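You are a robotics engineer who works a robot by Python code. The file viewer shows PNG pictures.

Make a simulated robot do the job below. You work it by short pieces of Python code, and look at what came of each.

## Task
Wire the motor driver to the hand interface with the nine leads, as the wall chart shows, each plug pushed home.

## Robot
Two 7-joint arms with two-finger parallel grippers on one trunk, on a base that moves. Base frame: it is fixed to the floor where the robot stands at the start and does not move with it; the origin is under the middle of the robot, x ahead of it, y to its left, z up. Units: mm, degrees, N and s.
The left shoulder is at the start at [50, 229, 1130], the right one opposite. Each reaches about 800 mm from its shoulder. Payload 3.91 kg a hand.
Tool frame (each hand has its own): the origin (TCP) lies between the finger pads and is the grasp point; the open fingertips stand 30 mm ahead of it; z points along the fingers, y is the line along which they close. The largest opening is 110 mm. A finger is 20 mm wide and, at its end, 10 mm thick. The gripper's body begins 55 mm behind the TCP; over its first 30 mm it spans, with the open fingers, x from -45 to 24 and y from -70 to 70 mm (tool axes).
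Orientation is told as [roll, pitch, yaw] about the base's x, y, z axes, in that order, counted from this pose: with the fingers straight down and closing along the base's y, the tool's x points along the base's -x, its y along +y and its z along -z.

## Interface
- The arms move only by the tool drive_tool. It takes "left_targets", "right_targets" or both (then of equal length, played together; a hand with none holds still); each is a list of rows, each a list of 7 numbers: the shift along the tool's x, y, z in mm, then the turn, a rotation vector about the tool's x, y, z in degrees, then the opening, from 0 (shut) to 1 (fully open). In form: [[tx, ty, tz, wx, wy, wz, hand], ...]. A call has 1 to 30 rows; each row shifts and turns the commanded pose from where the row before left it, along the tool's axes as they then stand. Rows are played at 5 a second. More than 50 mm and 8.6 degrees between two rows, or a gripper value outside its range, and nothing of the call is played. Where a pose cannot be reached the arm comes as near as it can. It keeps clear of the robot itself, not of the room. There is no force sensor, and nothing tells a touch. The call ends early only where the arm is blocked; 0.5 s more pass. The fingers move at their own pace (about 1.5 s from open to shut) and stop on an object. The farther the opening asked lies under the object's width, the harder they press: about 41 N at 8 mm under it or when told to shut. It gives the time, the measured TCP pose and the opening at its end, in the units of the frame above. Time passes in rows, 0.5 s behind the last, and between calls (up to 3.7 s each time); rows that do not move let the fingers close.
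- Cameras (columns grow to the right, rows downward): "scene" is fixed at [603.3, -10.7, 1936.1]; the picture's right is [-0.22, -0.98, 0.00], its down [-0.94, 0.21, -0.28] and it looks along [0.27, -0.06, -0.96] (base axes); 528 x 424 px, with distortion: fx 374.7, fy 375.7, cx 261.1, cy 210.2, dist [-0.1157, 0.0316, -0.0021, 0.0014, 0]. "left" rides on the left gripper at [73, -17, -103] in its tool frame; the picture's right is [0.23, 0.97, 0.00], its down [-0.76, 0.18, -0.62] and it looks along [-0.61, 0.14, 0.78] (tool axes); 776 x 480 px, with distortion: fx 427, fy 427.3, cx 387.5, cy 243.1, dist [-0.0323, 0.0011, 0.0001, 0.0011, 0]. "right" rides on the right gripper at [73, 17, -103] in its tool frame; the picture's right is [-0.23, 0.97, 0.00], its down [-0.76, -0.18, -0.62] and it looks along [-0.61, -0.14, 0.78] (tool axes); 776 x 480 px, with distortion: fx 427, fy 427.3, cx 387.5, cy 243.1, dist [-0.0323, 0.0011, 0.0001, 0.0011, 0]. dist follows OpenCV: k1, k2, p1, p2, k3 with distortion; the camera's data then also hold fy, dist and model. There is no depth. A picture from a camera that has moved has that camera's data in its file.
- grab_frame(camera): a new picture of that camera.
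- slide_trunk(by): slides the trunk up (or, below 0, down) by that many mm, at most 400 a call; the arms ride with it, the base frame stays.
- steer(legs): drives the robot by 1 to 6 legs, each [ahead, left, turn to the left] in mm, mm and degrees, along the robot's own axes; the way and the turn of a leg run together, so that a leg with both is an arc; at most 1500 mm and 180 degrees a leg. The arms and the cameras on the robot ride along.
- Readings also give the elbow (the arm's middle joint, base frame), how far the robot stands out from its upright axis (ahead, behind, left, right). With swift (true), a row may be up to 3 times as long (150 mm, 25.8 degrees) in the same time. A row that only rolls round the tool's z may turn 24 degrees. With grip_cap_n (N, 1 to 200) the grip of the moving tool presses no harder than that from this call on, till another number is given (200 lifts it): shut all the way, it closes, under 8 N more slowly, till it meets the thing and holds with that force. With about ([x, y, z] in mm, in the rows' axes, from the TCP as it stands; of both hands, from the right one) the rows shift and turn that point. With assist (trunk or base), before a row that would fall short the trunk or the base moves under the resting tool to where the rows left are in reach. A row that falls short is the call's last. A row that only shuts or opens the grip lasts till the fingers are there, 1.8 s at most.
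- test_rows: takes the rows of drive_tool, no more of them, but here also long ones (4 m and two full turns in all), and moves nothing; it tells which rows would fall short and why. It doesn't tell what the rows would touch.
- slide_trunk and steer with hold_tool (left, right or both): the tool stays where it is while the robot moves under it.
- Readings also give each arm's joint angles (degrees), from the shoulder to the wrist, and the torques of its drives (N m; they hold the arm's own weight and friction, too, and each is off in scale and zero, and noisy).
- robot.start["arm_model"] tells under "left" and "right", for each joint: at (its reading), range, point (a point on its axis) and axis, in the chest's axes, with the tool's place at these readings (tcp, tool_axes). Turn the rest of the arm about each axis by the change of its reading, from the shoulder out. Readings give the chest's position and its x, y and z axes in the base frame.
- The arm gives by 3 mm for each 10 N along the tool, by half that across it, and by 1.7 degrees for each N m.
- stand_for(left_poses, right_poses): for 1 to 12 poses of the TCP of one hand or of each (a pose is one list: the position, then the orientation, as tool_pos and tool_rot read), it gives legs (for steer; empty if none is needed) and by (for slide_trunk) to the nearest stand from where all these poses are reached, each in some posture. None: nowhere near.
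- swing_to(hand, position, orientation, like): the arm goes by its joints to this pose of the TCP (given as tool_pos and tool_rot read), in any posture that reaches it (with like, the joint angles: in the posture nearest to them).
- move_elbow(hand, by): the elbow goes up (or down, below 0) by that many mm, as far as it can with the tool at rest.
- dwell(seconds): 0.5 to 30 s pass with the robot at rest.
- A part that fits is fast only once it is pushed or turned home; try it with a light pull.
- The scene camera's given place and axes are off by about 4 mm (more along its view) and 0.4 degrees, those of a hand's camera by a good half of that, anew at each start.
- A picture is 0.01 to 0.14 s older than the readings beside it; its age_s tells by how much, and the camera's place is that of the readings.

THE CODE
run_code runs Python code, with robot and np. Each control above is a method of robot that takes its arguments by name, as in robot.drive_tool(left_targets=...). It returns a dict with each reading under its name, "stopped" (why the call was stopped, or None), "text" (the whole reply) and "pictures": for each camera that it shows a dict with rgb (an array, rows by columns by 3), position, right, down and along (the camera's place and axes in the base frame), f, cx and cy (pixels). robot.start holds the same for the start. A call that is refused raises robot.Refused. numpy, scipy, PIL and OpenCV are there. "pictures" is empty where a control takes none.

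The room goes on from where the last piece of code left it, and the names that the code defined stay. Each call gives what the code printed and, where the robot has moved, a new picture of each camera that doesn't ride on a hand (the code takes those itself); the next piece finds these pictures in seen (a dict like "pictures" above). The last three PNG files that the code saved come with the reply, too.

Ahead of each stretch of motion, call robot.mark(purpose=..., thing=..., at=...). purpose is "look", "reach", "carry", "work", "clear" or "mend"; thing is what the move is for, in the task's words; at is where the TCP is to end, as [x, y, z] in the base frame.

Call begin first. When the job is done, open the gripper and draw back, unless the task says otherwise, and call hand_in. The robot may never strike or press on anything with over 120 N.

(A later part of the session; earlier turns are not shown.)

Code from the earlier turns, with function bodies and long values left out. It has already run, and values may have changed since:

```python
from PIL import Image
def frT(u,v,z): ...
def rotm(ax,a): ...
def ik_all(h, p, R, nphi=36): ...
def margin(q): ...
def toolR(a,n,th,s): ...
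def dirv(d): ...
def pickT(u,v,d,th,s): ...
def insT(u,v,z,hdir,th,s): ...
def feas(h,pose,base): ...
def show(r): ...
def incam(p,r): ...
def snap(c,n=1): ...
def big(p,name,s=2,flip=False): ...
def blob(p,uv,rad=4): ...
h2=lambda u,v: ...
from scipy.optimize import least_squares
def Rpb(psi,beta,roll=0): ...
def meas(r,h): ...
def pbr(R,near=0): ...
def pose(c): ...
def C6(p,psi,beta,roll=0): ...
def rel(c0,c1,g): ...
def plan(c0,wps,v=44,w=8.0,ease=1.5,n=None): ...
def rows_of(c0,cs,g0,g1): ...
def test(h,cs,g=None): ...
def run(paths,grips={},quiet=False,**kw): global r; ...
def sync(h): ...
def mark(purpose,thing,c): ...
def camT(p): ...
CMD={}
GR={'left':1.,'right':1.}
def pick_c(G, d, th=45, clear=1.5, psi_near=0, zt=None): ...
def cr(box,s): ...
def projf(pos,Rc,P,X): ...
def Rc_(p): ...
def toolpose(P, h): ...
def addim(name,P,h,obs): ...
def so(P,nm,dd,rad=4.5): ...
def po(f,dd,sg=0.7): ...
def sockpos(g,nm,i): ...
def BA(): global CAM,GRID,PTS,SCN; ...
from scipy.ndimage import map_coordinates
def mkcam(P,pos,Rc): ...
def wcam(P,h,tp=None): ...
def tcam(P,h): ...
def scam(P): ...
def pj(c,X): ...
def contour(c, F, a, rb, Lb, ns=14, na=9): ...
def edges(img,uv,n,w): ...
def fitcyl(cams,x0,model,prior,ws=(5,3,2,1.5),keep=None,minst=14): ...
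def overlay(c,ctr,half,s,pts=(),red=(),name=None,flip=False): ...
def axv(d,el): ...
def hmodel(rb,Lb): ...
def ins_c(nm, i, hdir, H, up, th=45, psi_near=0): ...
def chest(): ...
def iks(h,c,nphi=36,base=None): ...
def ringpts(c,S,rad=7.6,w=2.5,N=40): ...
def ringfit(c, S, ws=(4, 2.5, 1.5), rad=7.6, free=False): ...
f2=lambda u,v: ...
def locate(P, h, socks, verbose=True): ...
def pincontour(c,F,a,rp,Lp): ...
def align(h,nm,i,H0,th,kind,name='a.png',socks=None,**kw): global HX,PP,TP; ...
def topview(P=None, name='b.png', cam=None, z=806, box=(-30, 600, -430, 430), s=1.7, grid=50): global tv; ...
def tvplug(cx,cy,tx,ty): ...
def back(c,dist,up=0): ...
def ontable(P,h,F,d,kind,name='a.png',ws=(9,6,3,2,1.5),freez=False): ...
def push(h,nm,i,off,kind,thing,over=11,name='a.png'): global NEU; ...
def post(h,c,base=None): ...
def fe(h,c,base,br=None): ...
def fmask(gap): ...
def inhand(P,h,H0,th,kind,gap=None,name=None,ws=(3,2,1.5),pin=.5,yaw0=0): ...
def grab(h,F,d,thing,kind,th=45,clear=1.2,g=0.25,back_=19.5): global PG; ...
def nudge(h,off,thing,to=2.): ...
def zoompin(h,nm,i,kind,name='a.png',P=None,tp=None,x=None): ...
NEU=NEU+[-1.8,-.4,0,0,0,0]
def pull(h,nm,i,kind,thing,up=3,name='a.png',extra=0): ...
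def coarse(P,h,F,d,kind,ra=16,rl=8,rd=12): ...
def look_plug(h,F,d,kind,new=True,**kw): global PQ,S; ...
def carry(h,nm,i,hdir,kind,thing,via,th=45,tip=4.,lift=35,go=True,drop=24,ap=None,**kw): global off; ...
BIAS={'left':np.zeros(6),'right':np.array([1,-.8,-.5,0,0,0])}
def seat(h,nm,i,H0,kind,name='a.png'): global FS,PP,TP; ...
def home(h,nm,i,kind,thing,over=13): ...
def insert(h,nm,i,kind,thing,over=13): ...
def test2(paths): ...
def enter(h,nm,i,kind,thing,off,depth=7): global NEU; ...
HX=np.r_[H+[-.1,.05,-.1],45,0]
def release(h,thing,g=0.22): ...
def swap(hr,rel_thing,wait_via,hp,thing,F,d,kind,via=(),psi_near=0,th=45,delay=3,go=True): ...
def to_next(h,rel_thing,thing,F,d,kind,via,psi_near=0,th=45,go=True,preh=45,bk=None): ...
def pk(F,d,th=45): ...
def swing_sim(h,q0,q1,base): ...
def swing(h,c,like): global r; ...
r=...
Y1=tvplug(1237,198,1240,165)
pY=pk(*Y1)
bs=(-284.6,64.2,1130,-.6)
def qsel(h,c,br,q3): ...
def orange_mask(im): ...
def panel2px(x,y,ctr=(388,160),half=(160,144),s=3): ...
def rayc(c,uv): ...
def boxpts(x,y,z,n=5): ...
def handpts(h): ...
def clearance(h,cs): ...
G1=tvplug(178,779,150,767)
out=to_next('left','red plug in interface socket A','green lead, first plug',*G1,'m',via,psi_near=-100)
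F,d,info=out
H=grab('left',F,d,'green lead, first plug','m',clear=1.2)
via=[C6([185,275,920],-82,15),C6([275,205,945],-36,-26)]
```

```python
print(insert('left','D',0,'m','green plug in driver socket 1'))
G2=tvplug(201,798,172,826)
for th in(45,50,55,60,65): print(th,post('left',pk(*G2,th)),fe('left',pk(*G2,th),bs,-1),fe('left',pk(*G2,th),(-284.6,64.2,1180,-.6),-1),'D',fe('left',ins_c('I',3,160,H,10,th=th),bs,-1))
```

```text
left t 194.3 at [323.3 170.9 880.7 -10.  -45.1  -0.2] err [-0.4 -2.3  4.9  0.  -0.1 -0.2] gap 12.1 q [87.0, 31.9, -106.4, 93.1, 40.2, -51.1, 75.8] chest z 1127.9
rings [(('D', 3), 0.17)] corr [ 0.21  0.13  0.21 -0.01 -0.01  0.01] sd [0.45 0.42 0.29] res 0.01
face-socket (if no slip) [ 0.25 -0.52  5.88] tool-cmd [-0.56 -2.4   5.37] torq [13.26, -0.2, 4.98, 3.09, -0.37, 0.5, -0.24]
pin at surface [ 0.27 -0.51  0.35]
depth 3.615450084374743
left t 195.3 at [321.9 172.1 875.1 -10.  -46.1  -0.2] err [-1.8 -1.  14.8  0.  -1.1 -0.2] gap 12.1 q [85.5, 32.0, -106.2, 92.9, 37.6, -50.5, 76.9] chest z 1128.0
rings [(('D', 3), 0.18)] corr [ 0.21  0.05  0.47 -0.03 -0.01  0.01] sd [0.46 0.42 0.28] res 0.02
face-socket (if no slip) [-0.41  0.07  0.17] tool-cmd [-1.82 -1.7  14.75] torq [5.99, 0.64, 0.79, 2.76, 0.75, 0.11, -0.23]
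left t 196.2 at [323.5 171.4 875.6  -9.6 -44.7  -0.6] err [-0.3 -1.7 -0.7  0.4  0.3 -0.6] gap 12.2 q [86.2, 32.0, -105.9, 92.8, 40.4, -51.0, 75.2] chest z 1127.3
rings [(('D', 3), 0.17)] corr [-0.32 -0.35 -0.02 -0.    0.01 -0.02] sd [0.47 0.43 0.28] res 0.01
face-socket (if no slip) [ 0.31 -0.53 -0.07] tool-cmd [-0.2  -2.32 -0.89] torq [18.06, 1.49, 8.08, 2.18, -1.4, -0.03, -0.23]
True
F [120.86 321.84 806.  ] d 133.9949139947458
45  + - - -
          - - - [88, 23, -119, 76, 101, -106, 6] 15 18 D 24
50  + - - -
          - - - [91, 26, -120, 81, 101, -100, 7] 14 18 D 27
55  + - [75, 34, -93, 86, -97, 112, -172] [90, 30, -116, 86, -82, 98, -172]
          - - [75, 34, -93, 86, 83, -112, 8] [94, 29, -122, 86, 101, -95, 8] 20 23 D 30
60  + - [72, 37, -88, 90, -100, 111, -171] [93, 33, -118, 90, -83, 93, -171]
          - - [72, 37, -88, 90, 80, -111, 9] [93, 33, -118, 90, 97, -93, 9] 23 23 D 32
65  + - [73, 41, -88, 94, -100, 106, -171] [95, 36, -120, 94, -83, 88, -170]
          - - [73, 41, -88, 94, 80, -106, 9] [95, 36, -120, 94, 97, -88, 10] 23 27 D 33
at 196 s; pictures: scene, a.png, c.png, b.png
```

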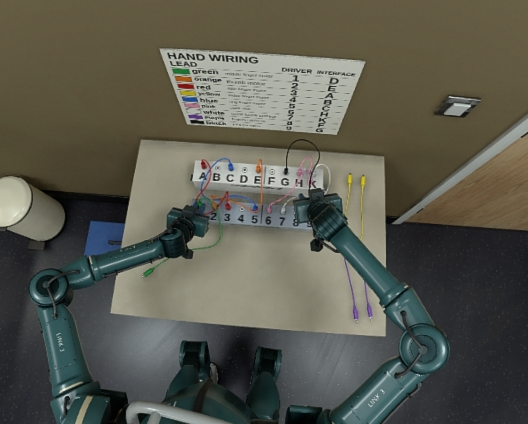

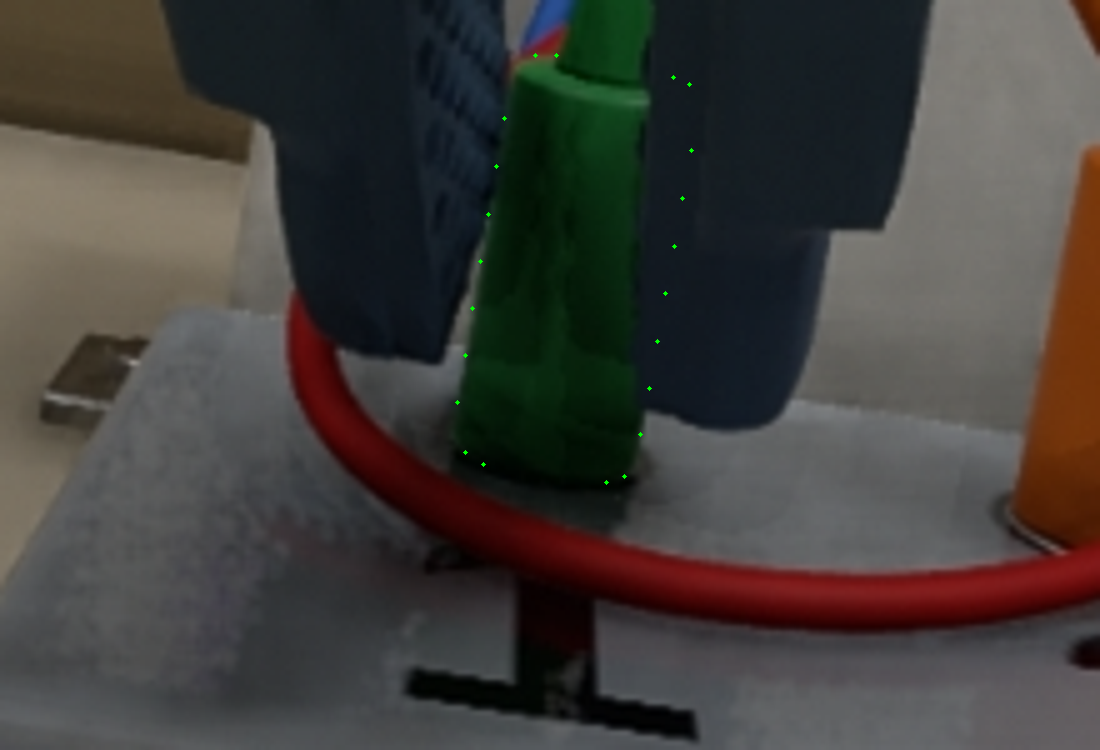

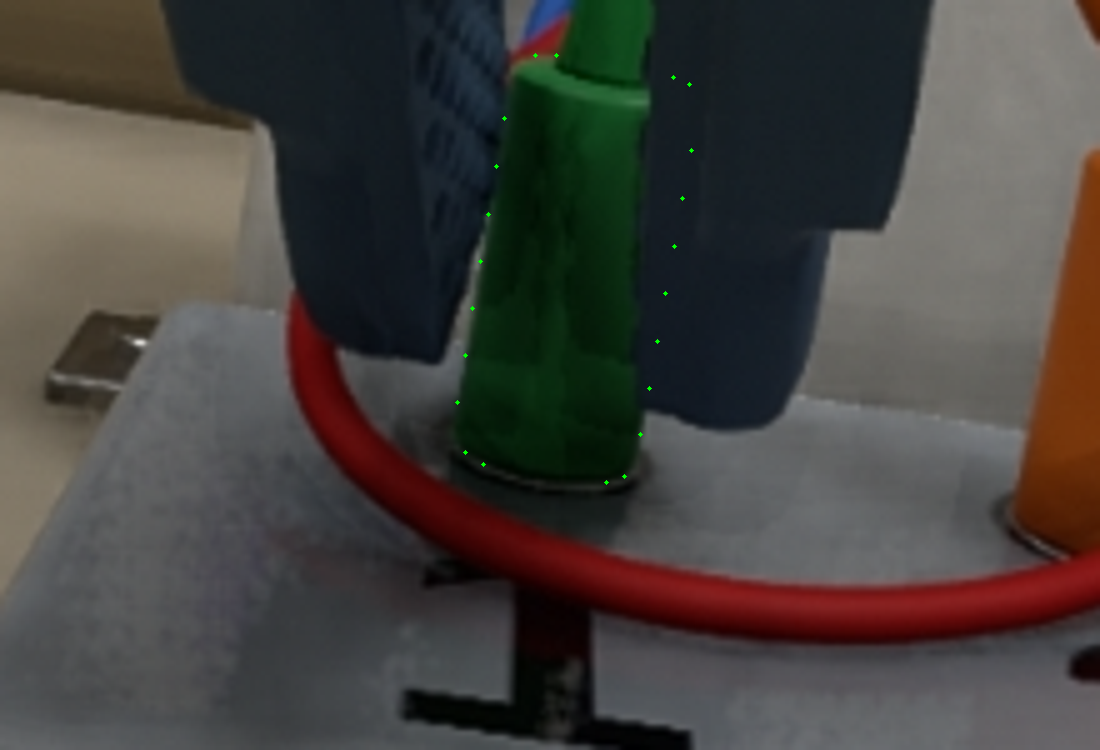

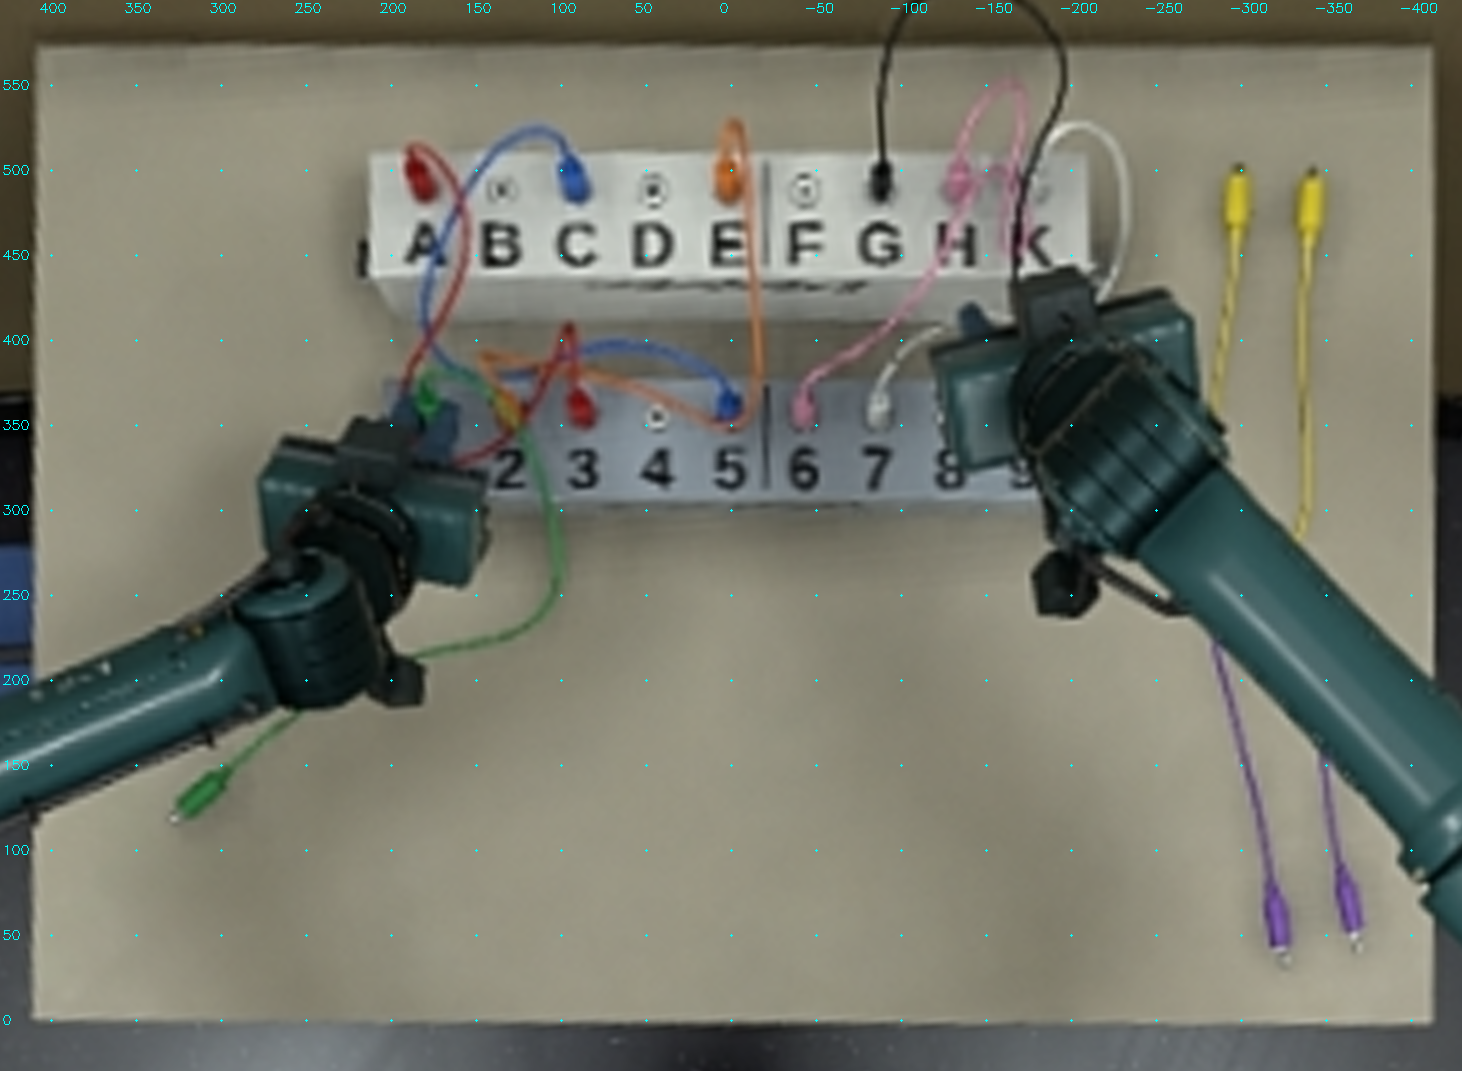

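```python
pG=pk(*G2);waitL=pG+[8,14,85,0,-10,0]
cs=plan(NEU,[back(NEU,45,5),C6([235,240,965],-26,-5),waitL]);t=test('left',[NEU]+list(cs)+[pG+[0,0,45,0,0,0],pG])
if 'every row' in t['text']:
    release('left','green plug in driver socket 1');mark('clear','green plug in driver socket 1',waitL)
    run({'left':cs},{'left':[GR['left']]*3+[.27]*(len(cs)-3)})
    mark('reach','yellow lead, first plug',pY)
    q1=qsel('right',pY+[0,0,58,0,0,0],-1,-105);print(q1)
    swing('right',pY+[0,0,58,0,0,0],q1)
    out=look_plug('right',*Y1,'m')
```

```text
test left 17 every row is in reach
left t 200.2 at [152.4 310.4 916.4 -45.9  34.9  -0.2] err [ 0.2 -1.3  1.6  0.1 -0.1 -0.2] gap 30.3 q [99.1, 33.1, -113.8, 87.6, 102.7, -106.4, 6.0] chest z 1127.6
[  84.88   30.42 -105.96   40.22   83.08  -31.87 -154.44]
None [82.7, 30.3, -100.2, 39.2, 79.6, -33.6, -155.7] 204.6
[ 463.95 -296.13  887.4   174.6    44.8    -0.2 ]
on table [ 495.77 -298.47   -2.83] {'n': 44, 'med': 0.12, 'out': 1} free z [ 496.   -298.42   -2.87  805.77] {'n': 44, 'med': 0.14, 'out': 1}
at 205 s; pictures: scene, b.png, a.png
```

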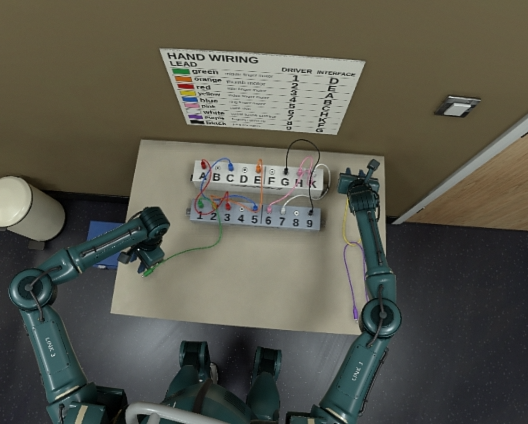

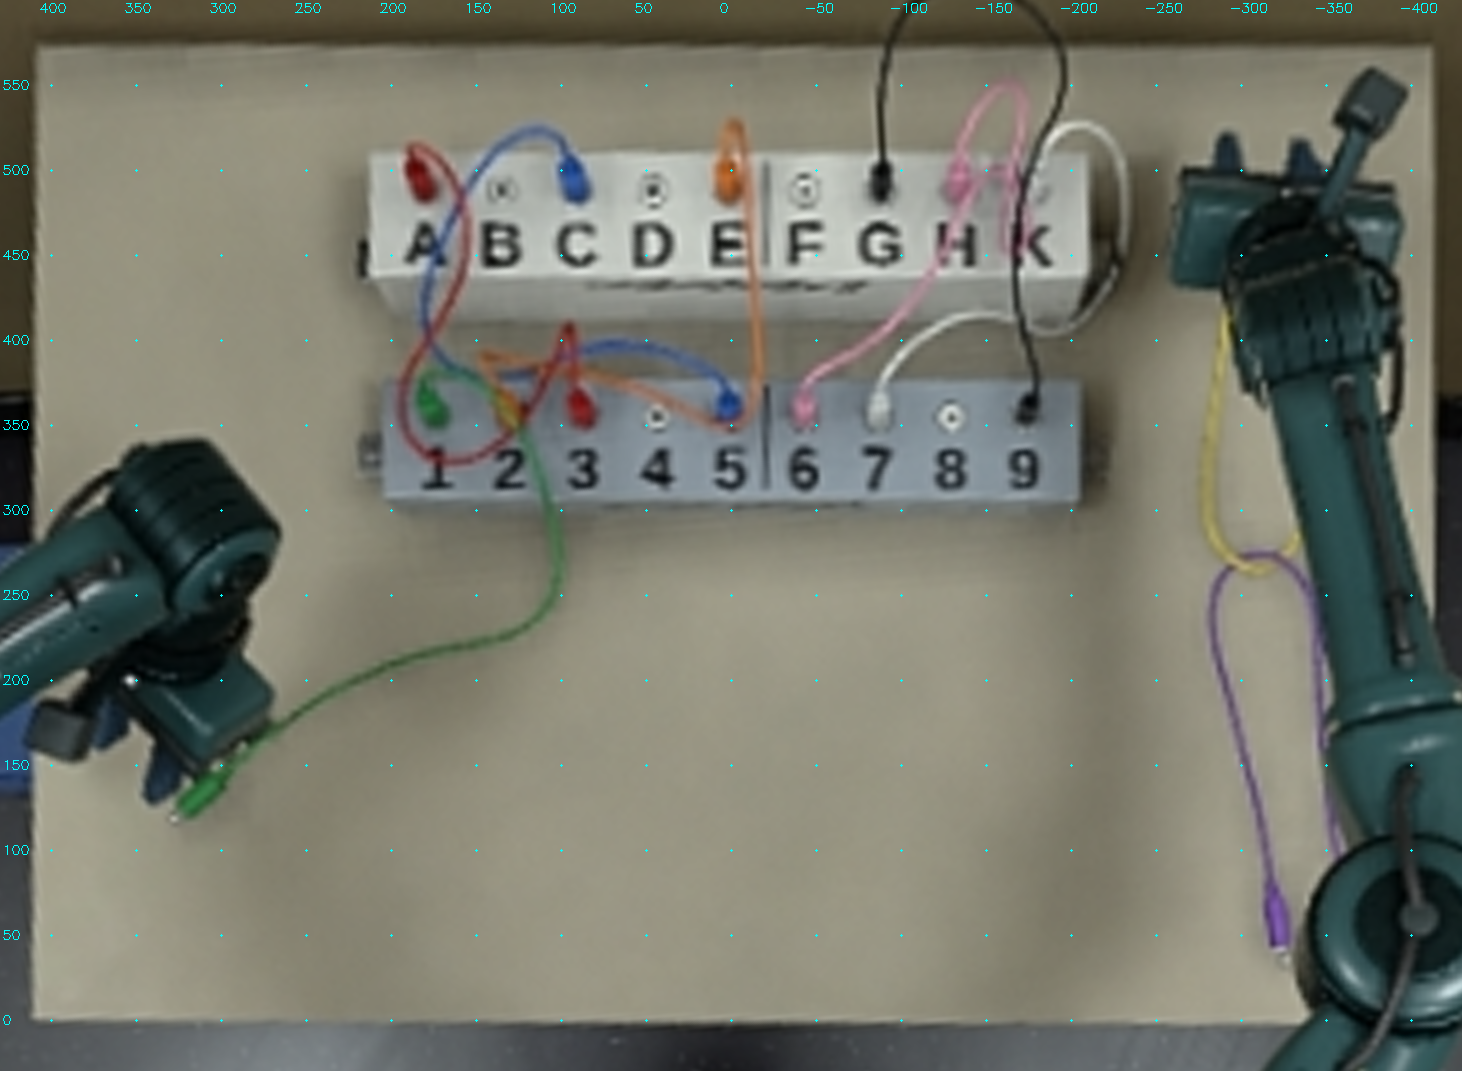

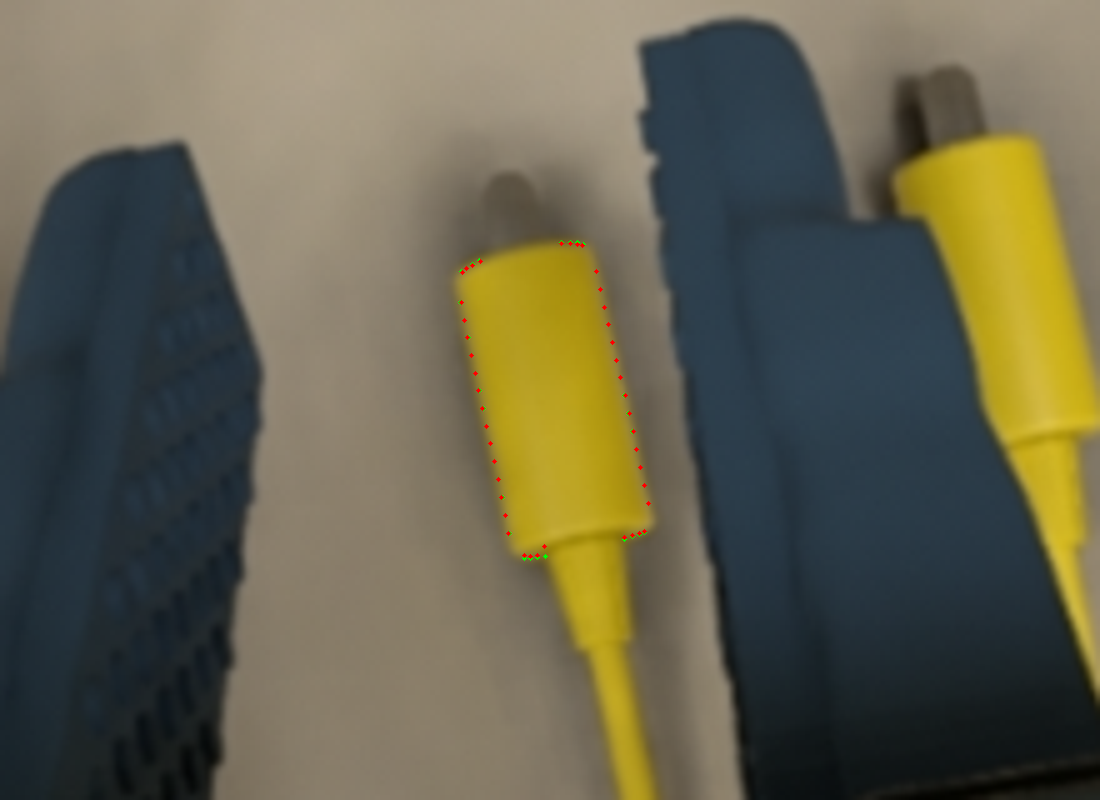

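```python
F,d,info=out
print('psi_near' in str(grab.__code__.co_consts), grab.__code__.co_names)
pY=pick_c(F-19.5*dirv(d),d,psi_near=175);print(pY);clearance('right',[pY]);t=test('right',[(CMD['right']+pY)/2,pY])
if 'every row' in t['text'] and 'psi_near' in str(grab.__code__.co_consts):
    H=grab('right',F,d,'yellow lead, first plug','m',clear=1.2)
    via=[C6([345,-280,915],135,22),C6([245,-160,925],85,-8),C6([250,-15,920],38,-36)]
    carry('right','D',3,200,'m','yellow lead to driver socket 4',via,go=False,ap=np.r_[-12,-5,16,2,1,0])
```

```text
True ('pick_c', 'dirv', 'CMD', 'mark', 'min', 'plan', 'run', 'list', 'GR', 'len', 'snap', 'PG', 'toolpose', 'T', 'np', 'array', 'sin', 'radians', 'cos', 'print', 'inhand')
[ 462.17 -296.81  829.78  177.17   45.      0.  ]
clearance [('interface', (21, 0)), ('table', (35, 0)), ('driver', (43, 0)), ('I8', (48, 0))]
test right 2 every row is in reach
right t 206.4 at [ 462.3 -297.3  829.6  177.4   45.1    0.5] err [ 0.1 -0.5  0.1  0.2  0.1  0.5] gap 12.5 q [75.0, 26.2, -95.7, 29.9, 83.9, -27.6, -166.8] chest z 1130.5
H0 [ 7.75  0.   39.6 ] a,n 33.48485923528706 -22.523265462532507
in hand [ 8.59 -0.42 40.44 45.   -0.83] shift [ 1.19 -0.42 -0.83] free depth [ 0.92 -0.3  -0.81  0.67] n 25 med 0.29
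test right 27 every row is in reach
at 206 s; pictures: scene, b.png
```

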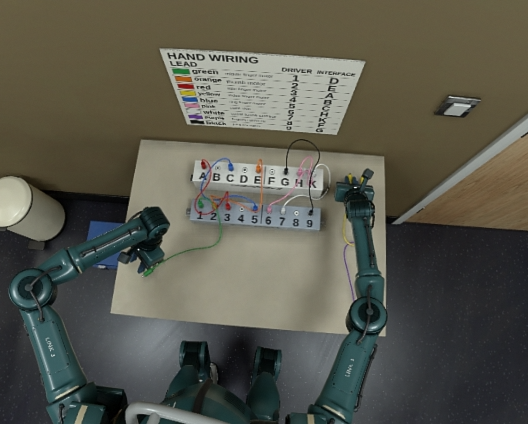

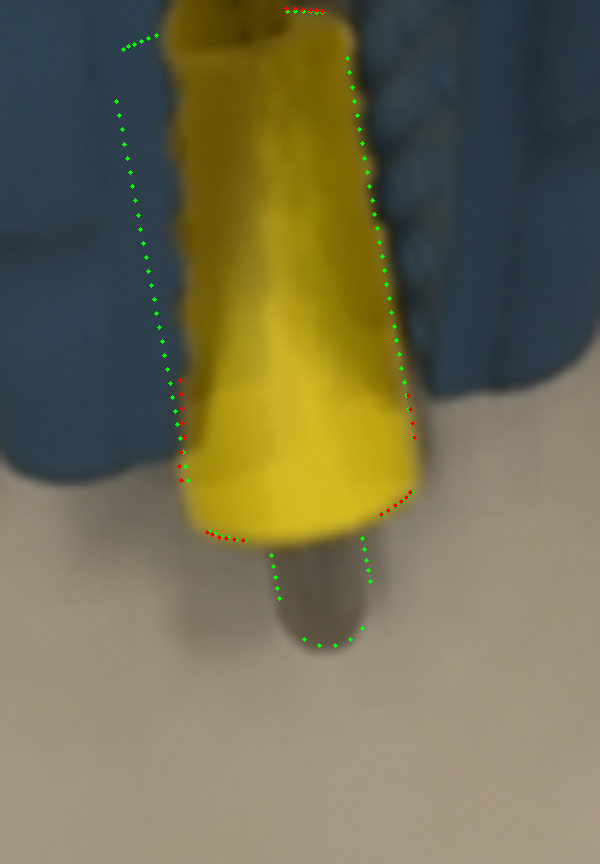

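```python
c0=CMD['right'];hov=ins_c('D',3,200,H,13.5,psi_near=30)
clearance('right',list(plan(c0,[c0+np.r_[0,0,35,(via[0][3:]-c0[3:])*.12]]+via+[hov+np.r_[-12,-5,16,2,1,0]]))+[hov-[0,0,14,0,0,0]])
carry('right','D',3,200,'m','yellow lead to driver socket 4',via,ap=np.r_[-12,-5,16,2,1,0])
```

```text
clearance [('interface', (19, 0)), ('D5', (39, 24)), ('I8', (45, 1)), ('D4', (48, 24))]
test right 27 every row is in reach
right t 212.1 at [323.9  36.2 888.6  20.6 -45.   -0.8] err [-0.8  2.4  0.4  0.6 -0.  -0.8] gap 12.5 q [81.3, 22.7, -96.8, 86.8, 42.7, -51.8, 62.0] chest z 1127.2
rings [(('D', 3), 0.17)] corr [-0.03 -0.46 -0.26 -0.01  0.   -0.  ] sd [0.54 0.16 0.27] res 0.01
in hand [ 8.76 -0.27 40.61 45.    0.  ] shift [0.23 0.14 0.  ] free depth [ 0.08  0.18 -0.03  0.33] n 37 med 0.23
tip-socket [-0.3   1.58  3.48] face height 12.98 axis [ 0.   -0.01 -1.  ] tool-cmd [-0.81  1.79 -0.31] [ 0.61 -0.05 -0.75] torq [13.97, -1.04, 6.44, 0.57, -0.55, 0.29, 0.02]
at 212 s; pictures: scene, a.png, b.png
```

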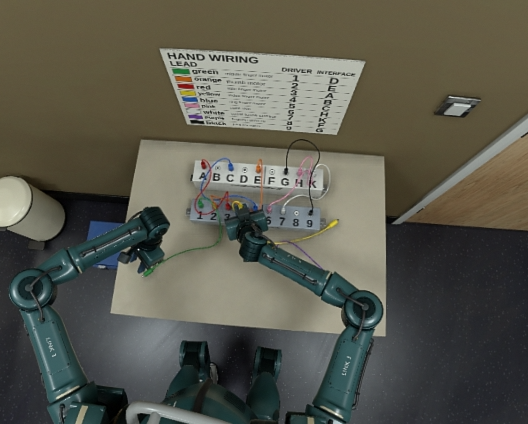

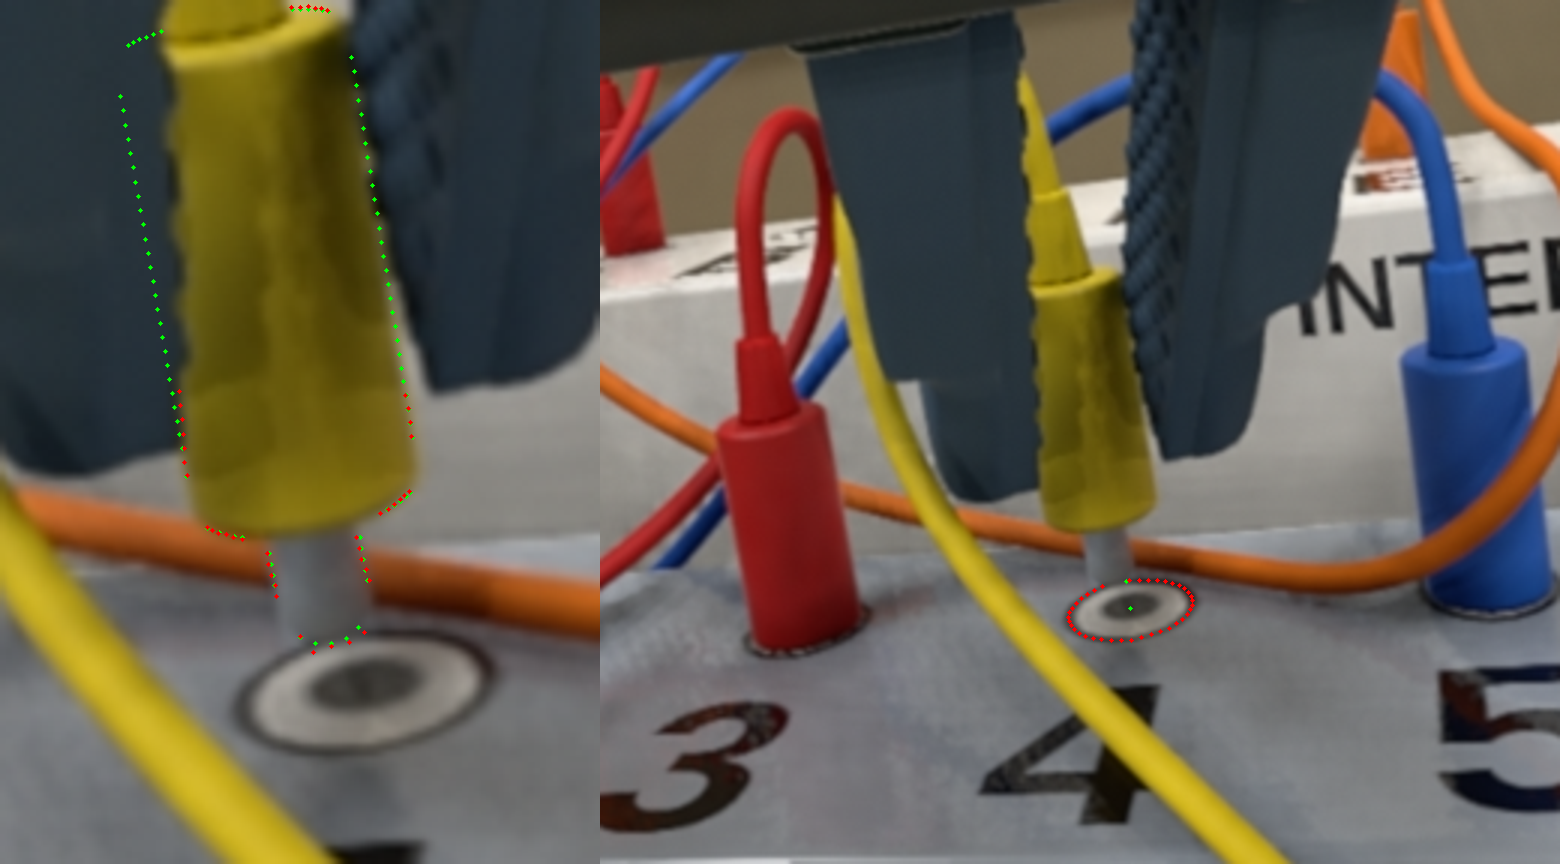

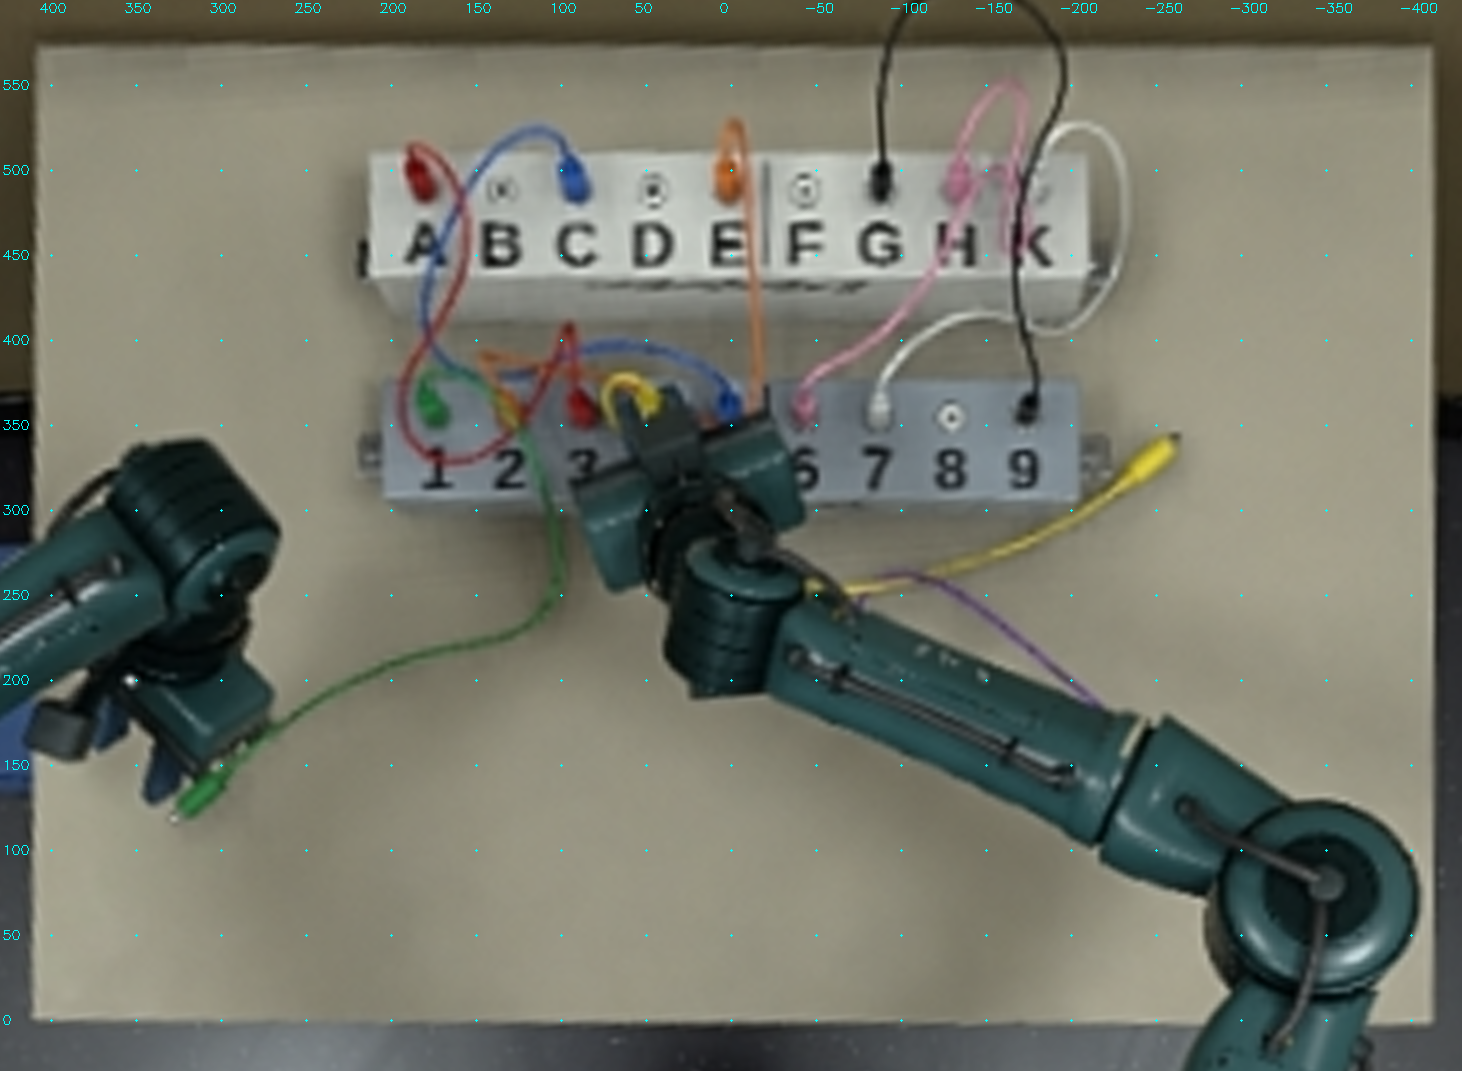

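```python
print(insert('right','D',3,'m','yellow plug in driver socket 4'))
```

```text
right t 213.2 at [326.3  33.4 879.4  20.7 -45.7  -0.6] err [ 1.   1.1  1.7  0.7 -0.7 -0.6] gap 12.5 q [80.1, 22.8, -96.8, 86.2, 41.3, -50.7, 62.2] chest z 1127.3
Traceback (most recent call last):
  File "code53", line 3, in insert
    dep=enter(h,nm,i,kind,thing,off);print('depth',dep)
  File "code58", line 7, in enter
    seat(h,nm,i,HX[:3],kind);zoompin(h,nm,i,kind,'b.png');return DIM[kind][2]-FS[2]
    ~~~~^^^^^^^^^^^^^^^^^^^^
  File "code50", line 4, in seat
    PP=snap(h,2);tp,ob,E=locate(PP,h,[(nm,j) for j in range(9) if (nm,j) not in DONE and j!=i]);TP=tp;S_=sockpos(GRID,nm,i);FS=tp[0]+tp[1]@H0-S_
                         ~~~~~~^^^^^^^^^^^^^^^^^^^^^^^^^^^^^^^^^^^^^^^^^^^^^^^^^^^^^^^^^^^^^^^^
  File "code15", line 4, in projf
    c=(np.atleast_2d(X)-pos)@Rc;x=c[:,0]/c[:,2];y=c[:,1]/c[:,2];k1,k2,p1,p2,_=P['dist'];r2=x*x+y*y;k=1+k1*r2+k2*r2*r2
       ~~~~~~~~~~~~~~~~^~~~
ValueError: operands could not be broadcast together with shapes (1,0) (3,)
at 213 s; pictures: scene
```

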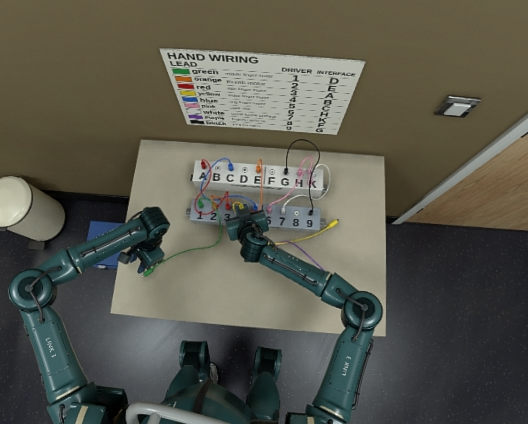

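```python
PP=snap('right',4);tp,ob,E=locate(PP,'right',[('D',3)]);TP=tp
print(tp[0]+tp[1]@HX[:3]-sockpos(GRID,'D',3),'readings only',(lambda t:t[0]+t[1]@HX[:3]-sockpos(GRID,'D',3))(toolpose(PP,'right')))
cw=wcam(PP,'right',tp)
im=overlay(cw,(388,130),(230,125),3,[o[1] for o in ob],E,flip=True);Image.fromarray(im).save('a.png')
print(r['right_joint torques'],NEU,CMD['right'])
```

```text
rings [(('D', 3), 0.25)] corr [-0.01  0.56  0.26  0.01 -0.    0.01] sd [0.55 0.17 0.25] res 0.03
[1.54 0.36 5.16] readings only [ 1.55 -0.21  4.9 ]
[11.05, -0.02, 4.02, 0.16, 0.03, -0.25, -0.02] [325.3   32.29 875.2   20.   -45.     0.  ] [325.3   32.29 877.7   20.   -45.     0.  ]
at 213 s; pictures: a.png
```

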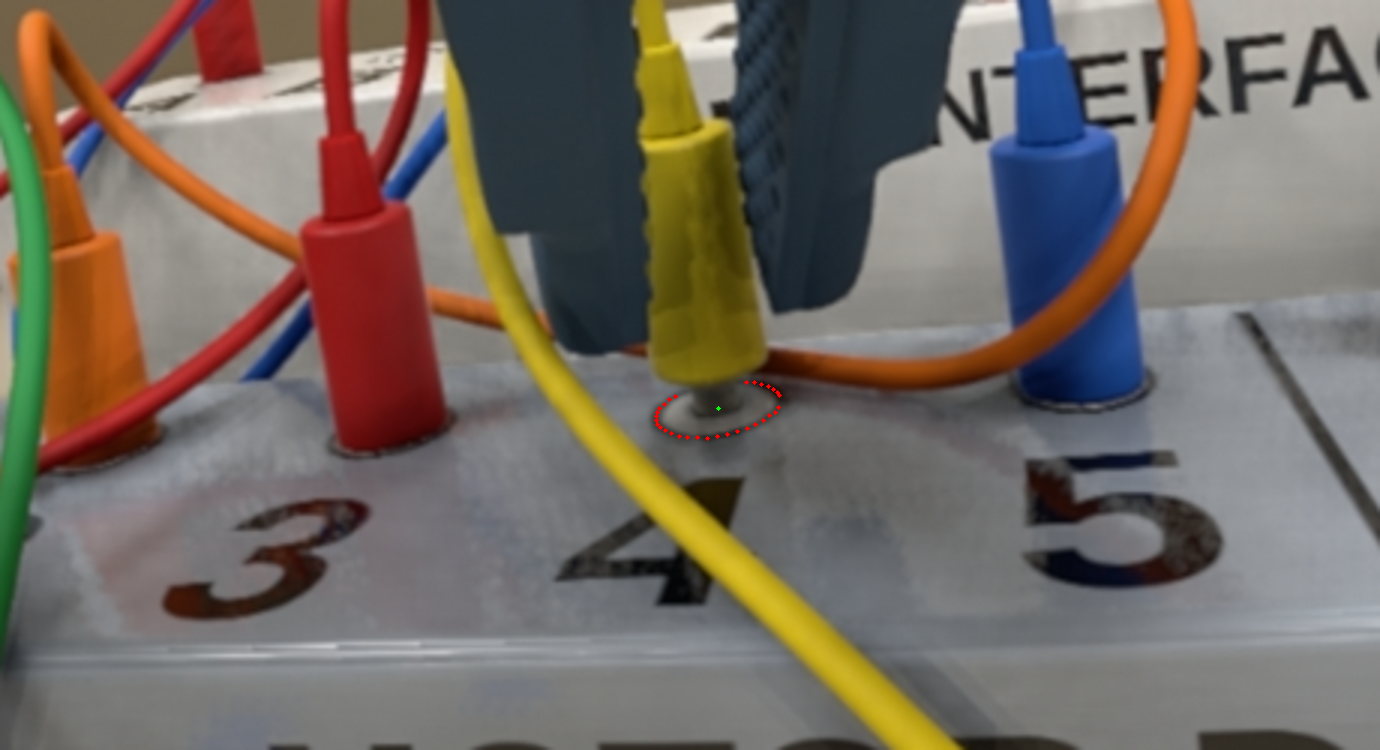

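```python
from scipy.ndimage import gaussian_filter,binary_dilation
def mkref(P,h,tp,nm,i):
    c=wcam(P,h,tp);s=sockpos(GRID,nm,i)
    X=np.array([[s[0]+a,s[1]+b,s[2]] for a in np.arange(-44,-10,.5) for b in np.arange(-64,64,.5)])
    im=P['rgb'].astype(float);g=gaussian_filter(im.mean(2),1.0);gy,gx=np.gradient(g)
    sat=(im.max(2)-im.min(2)>45)&(im.max(2)>100);bad=binary_dilation(sat,iterations=9)
    p=pj(c,X);ok=(p[:,0]>8)&(p[:,0]<767)&(p[:,1]>8)&(p[:,1]<471);X=X[ok];p=p[ok]
    sm=lambda A:map_coordinates(A.astype(float),[p[:,1],p[:,0]],order=1)
    k=(sm(np.hypot(gx,gy))>4)&(sm(bad)<.1)
    return dict(X=X[k],I=sm(g)[k])
def track(ref,P,h):
    tp=toolpose(P,h);X=ref['X'];x=np.zeros(8)
    for sg in(2.5,1.0):
        g=gaussian_filter(P['rgb'].astype(float).mean(2),sg)
        def mk(x): return (tp[0]+x[:3],rotm(x[3:6]/(np.linalg.norm(x[3:6])+1e-12),np.radians(np.linalg.norm(x[3:6])))@tp[1] if np.linalg.norm(x[3:6])>1e-9 else tp[1])
        def f(x):
            p=pj(wcam(P,h,mk(x)),X);v=map_coordinates(g,[p[:,1],p[:,0]],order=1,mode='nearest')
            return np.r_[(v*(1+x[6])+x[7]*20-ref['I'])/6,x[:3]/1.0*3,x[3:6]/.1*3]
        o=least_squares(f,x+1e-3,loss='soft_l1',diff_step=None,x_scale=[1,1,1,.2,.2,.2,.1,.5]);x=o.x
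    print('tracked corr',x[:6].round(2),'n',len(X),'res',np.median(abs(o.fun[:-6])*6).round(1))
    return mk(x)
REF=mkref(PP,'right',tp,'D',3);t2=track(REF,snap('right',2),'right');print(t2[0]-tp[0])
seat_rings=seat
def seat(h,nm,i,H0,kind,name='a.png'):
    global PP,TP,FS
    if REF is None: return seat_rings(h,nm,i,H0,kind,name)
    PP=snap(h,3);TP=track(REF,PP,h);S_=sockpos(GRID,nm,i);FS=TP[0]+TP[1]@H0-S_
    print('face-socket (if no slip)',FS,'tool-cmd',TP[0]-CMD[h][:3],'torq',r[h+'_joint torques'])
    c=wcam(PP,h,TP);a=np.linspace(0,2*np.pi,24,endpoint=False)
    ring=np.vstack([sockpos(GRID,nm,j)+7.6*np.c_[np.cos(a),np.sin(a),0*a] for j in(i-1,i,i+1) if 0<=j<9])
    ring=ring[ring[:,0]<S_[0]+1]
    im=overlay(c,(388,130),(180,95),4,[],pj(c,ring),flip=True);Image.fromarray(im).save(name);return im
if abs(t2[0]-tp[0]).max()<.4:
    home('right','D',3,'m','yellow plug in driver socket 4')
    if FS[2]<.7: pull('right','D',3,'m','yellow plug in driver socket 4',name='c.png');_=topview(snap('scene',3))
```

```text
tracked corr [-0.02  0.56  0.26  0.01 -0.    0.  ] n 3697 res 0.1
[-0.  0.  0.]
right t 214.4 at [324.6  33.8 873.9  20.6 -46.2  -0.7] err [-0.7  1.5 11.7  0.6 -1.2 -0.7] gap 12.5 q [79.1, 22.6, -97.4, 85.6, 39.0, -49.4, 63.6] chest z 1129.0
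tracked corr [ 0.38  0.09  0.03  0.18 -0.07  0.21] n 3697 res 6.5
face-socket (if no slip) [ 1.74  0.35 -0.8 ] tool-cmd [-0.03  1.45 11.37] torq [4.45, -0.81, -0.59, -0.1, 1.15, -0.64, 0.04]
right t 215.2 at [325.3  33.3 874.5  20.4 -45.   -0.3] err [-0.   1.1 -3.7  0.4 -0.  -0.3] gap 12.5 q [79.6, 22.6, -97.2, 85.6, 41.2, -50.0, 62.3] chest z 1128.4
tracked corr [ 0.4  -0.03 -0.16  0.1  -0.11  0.09] n 3697 res 4.9
face-socket (if no slip) [ 1.79  0.32 -0.84] tool-cmd [ 0.74  1.57 -4.19] torq [16.64, -1.48, 8.04, 0.66, -0.68, 0.26, -0.04]
at 215 s; pictures: scene, a.png, c.png, b.png
```

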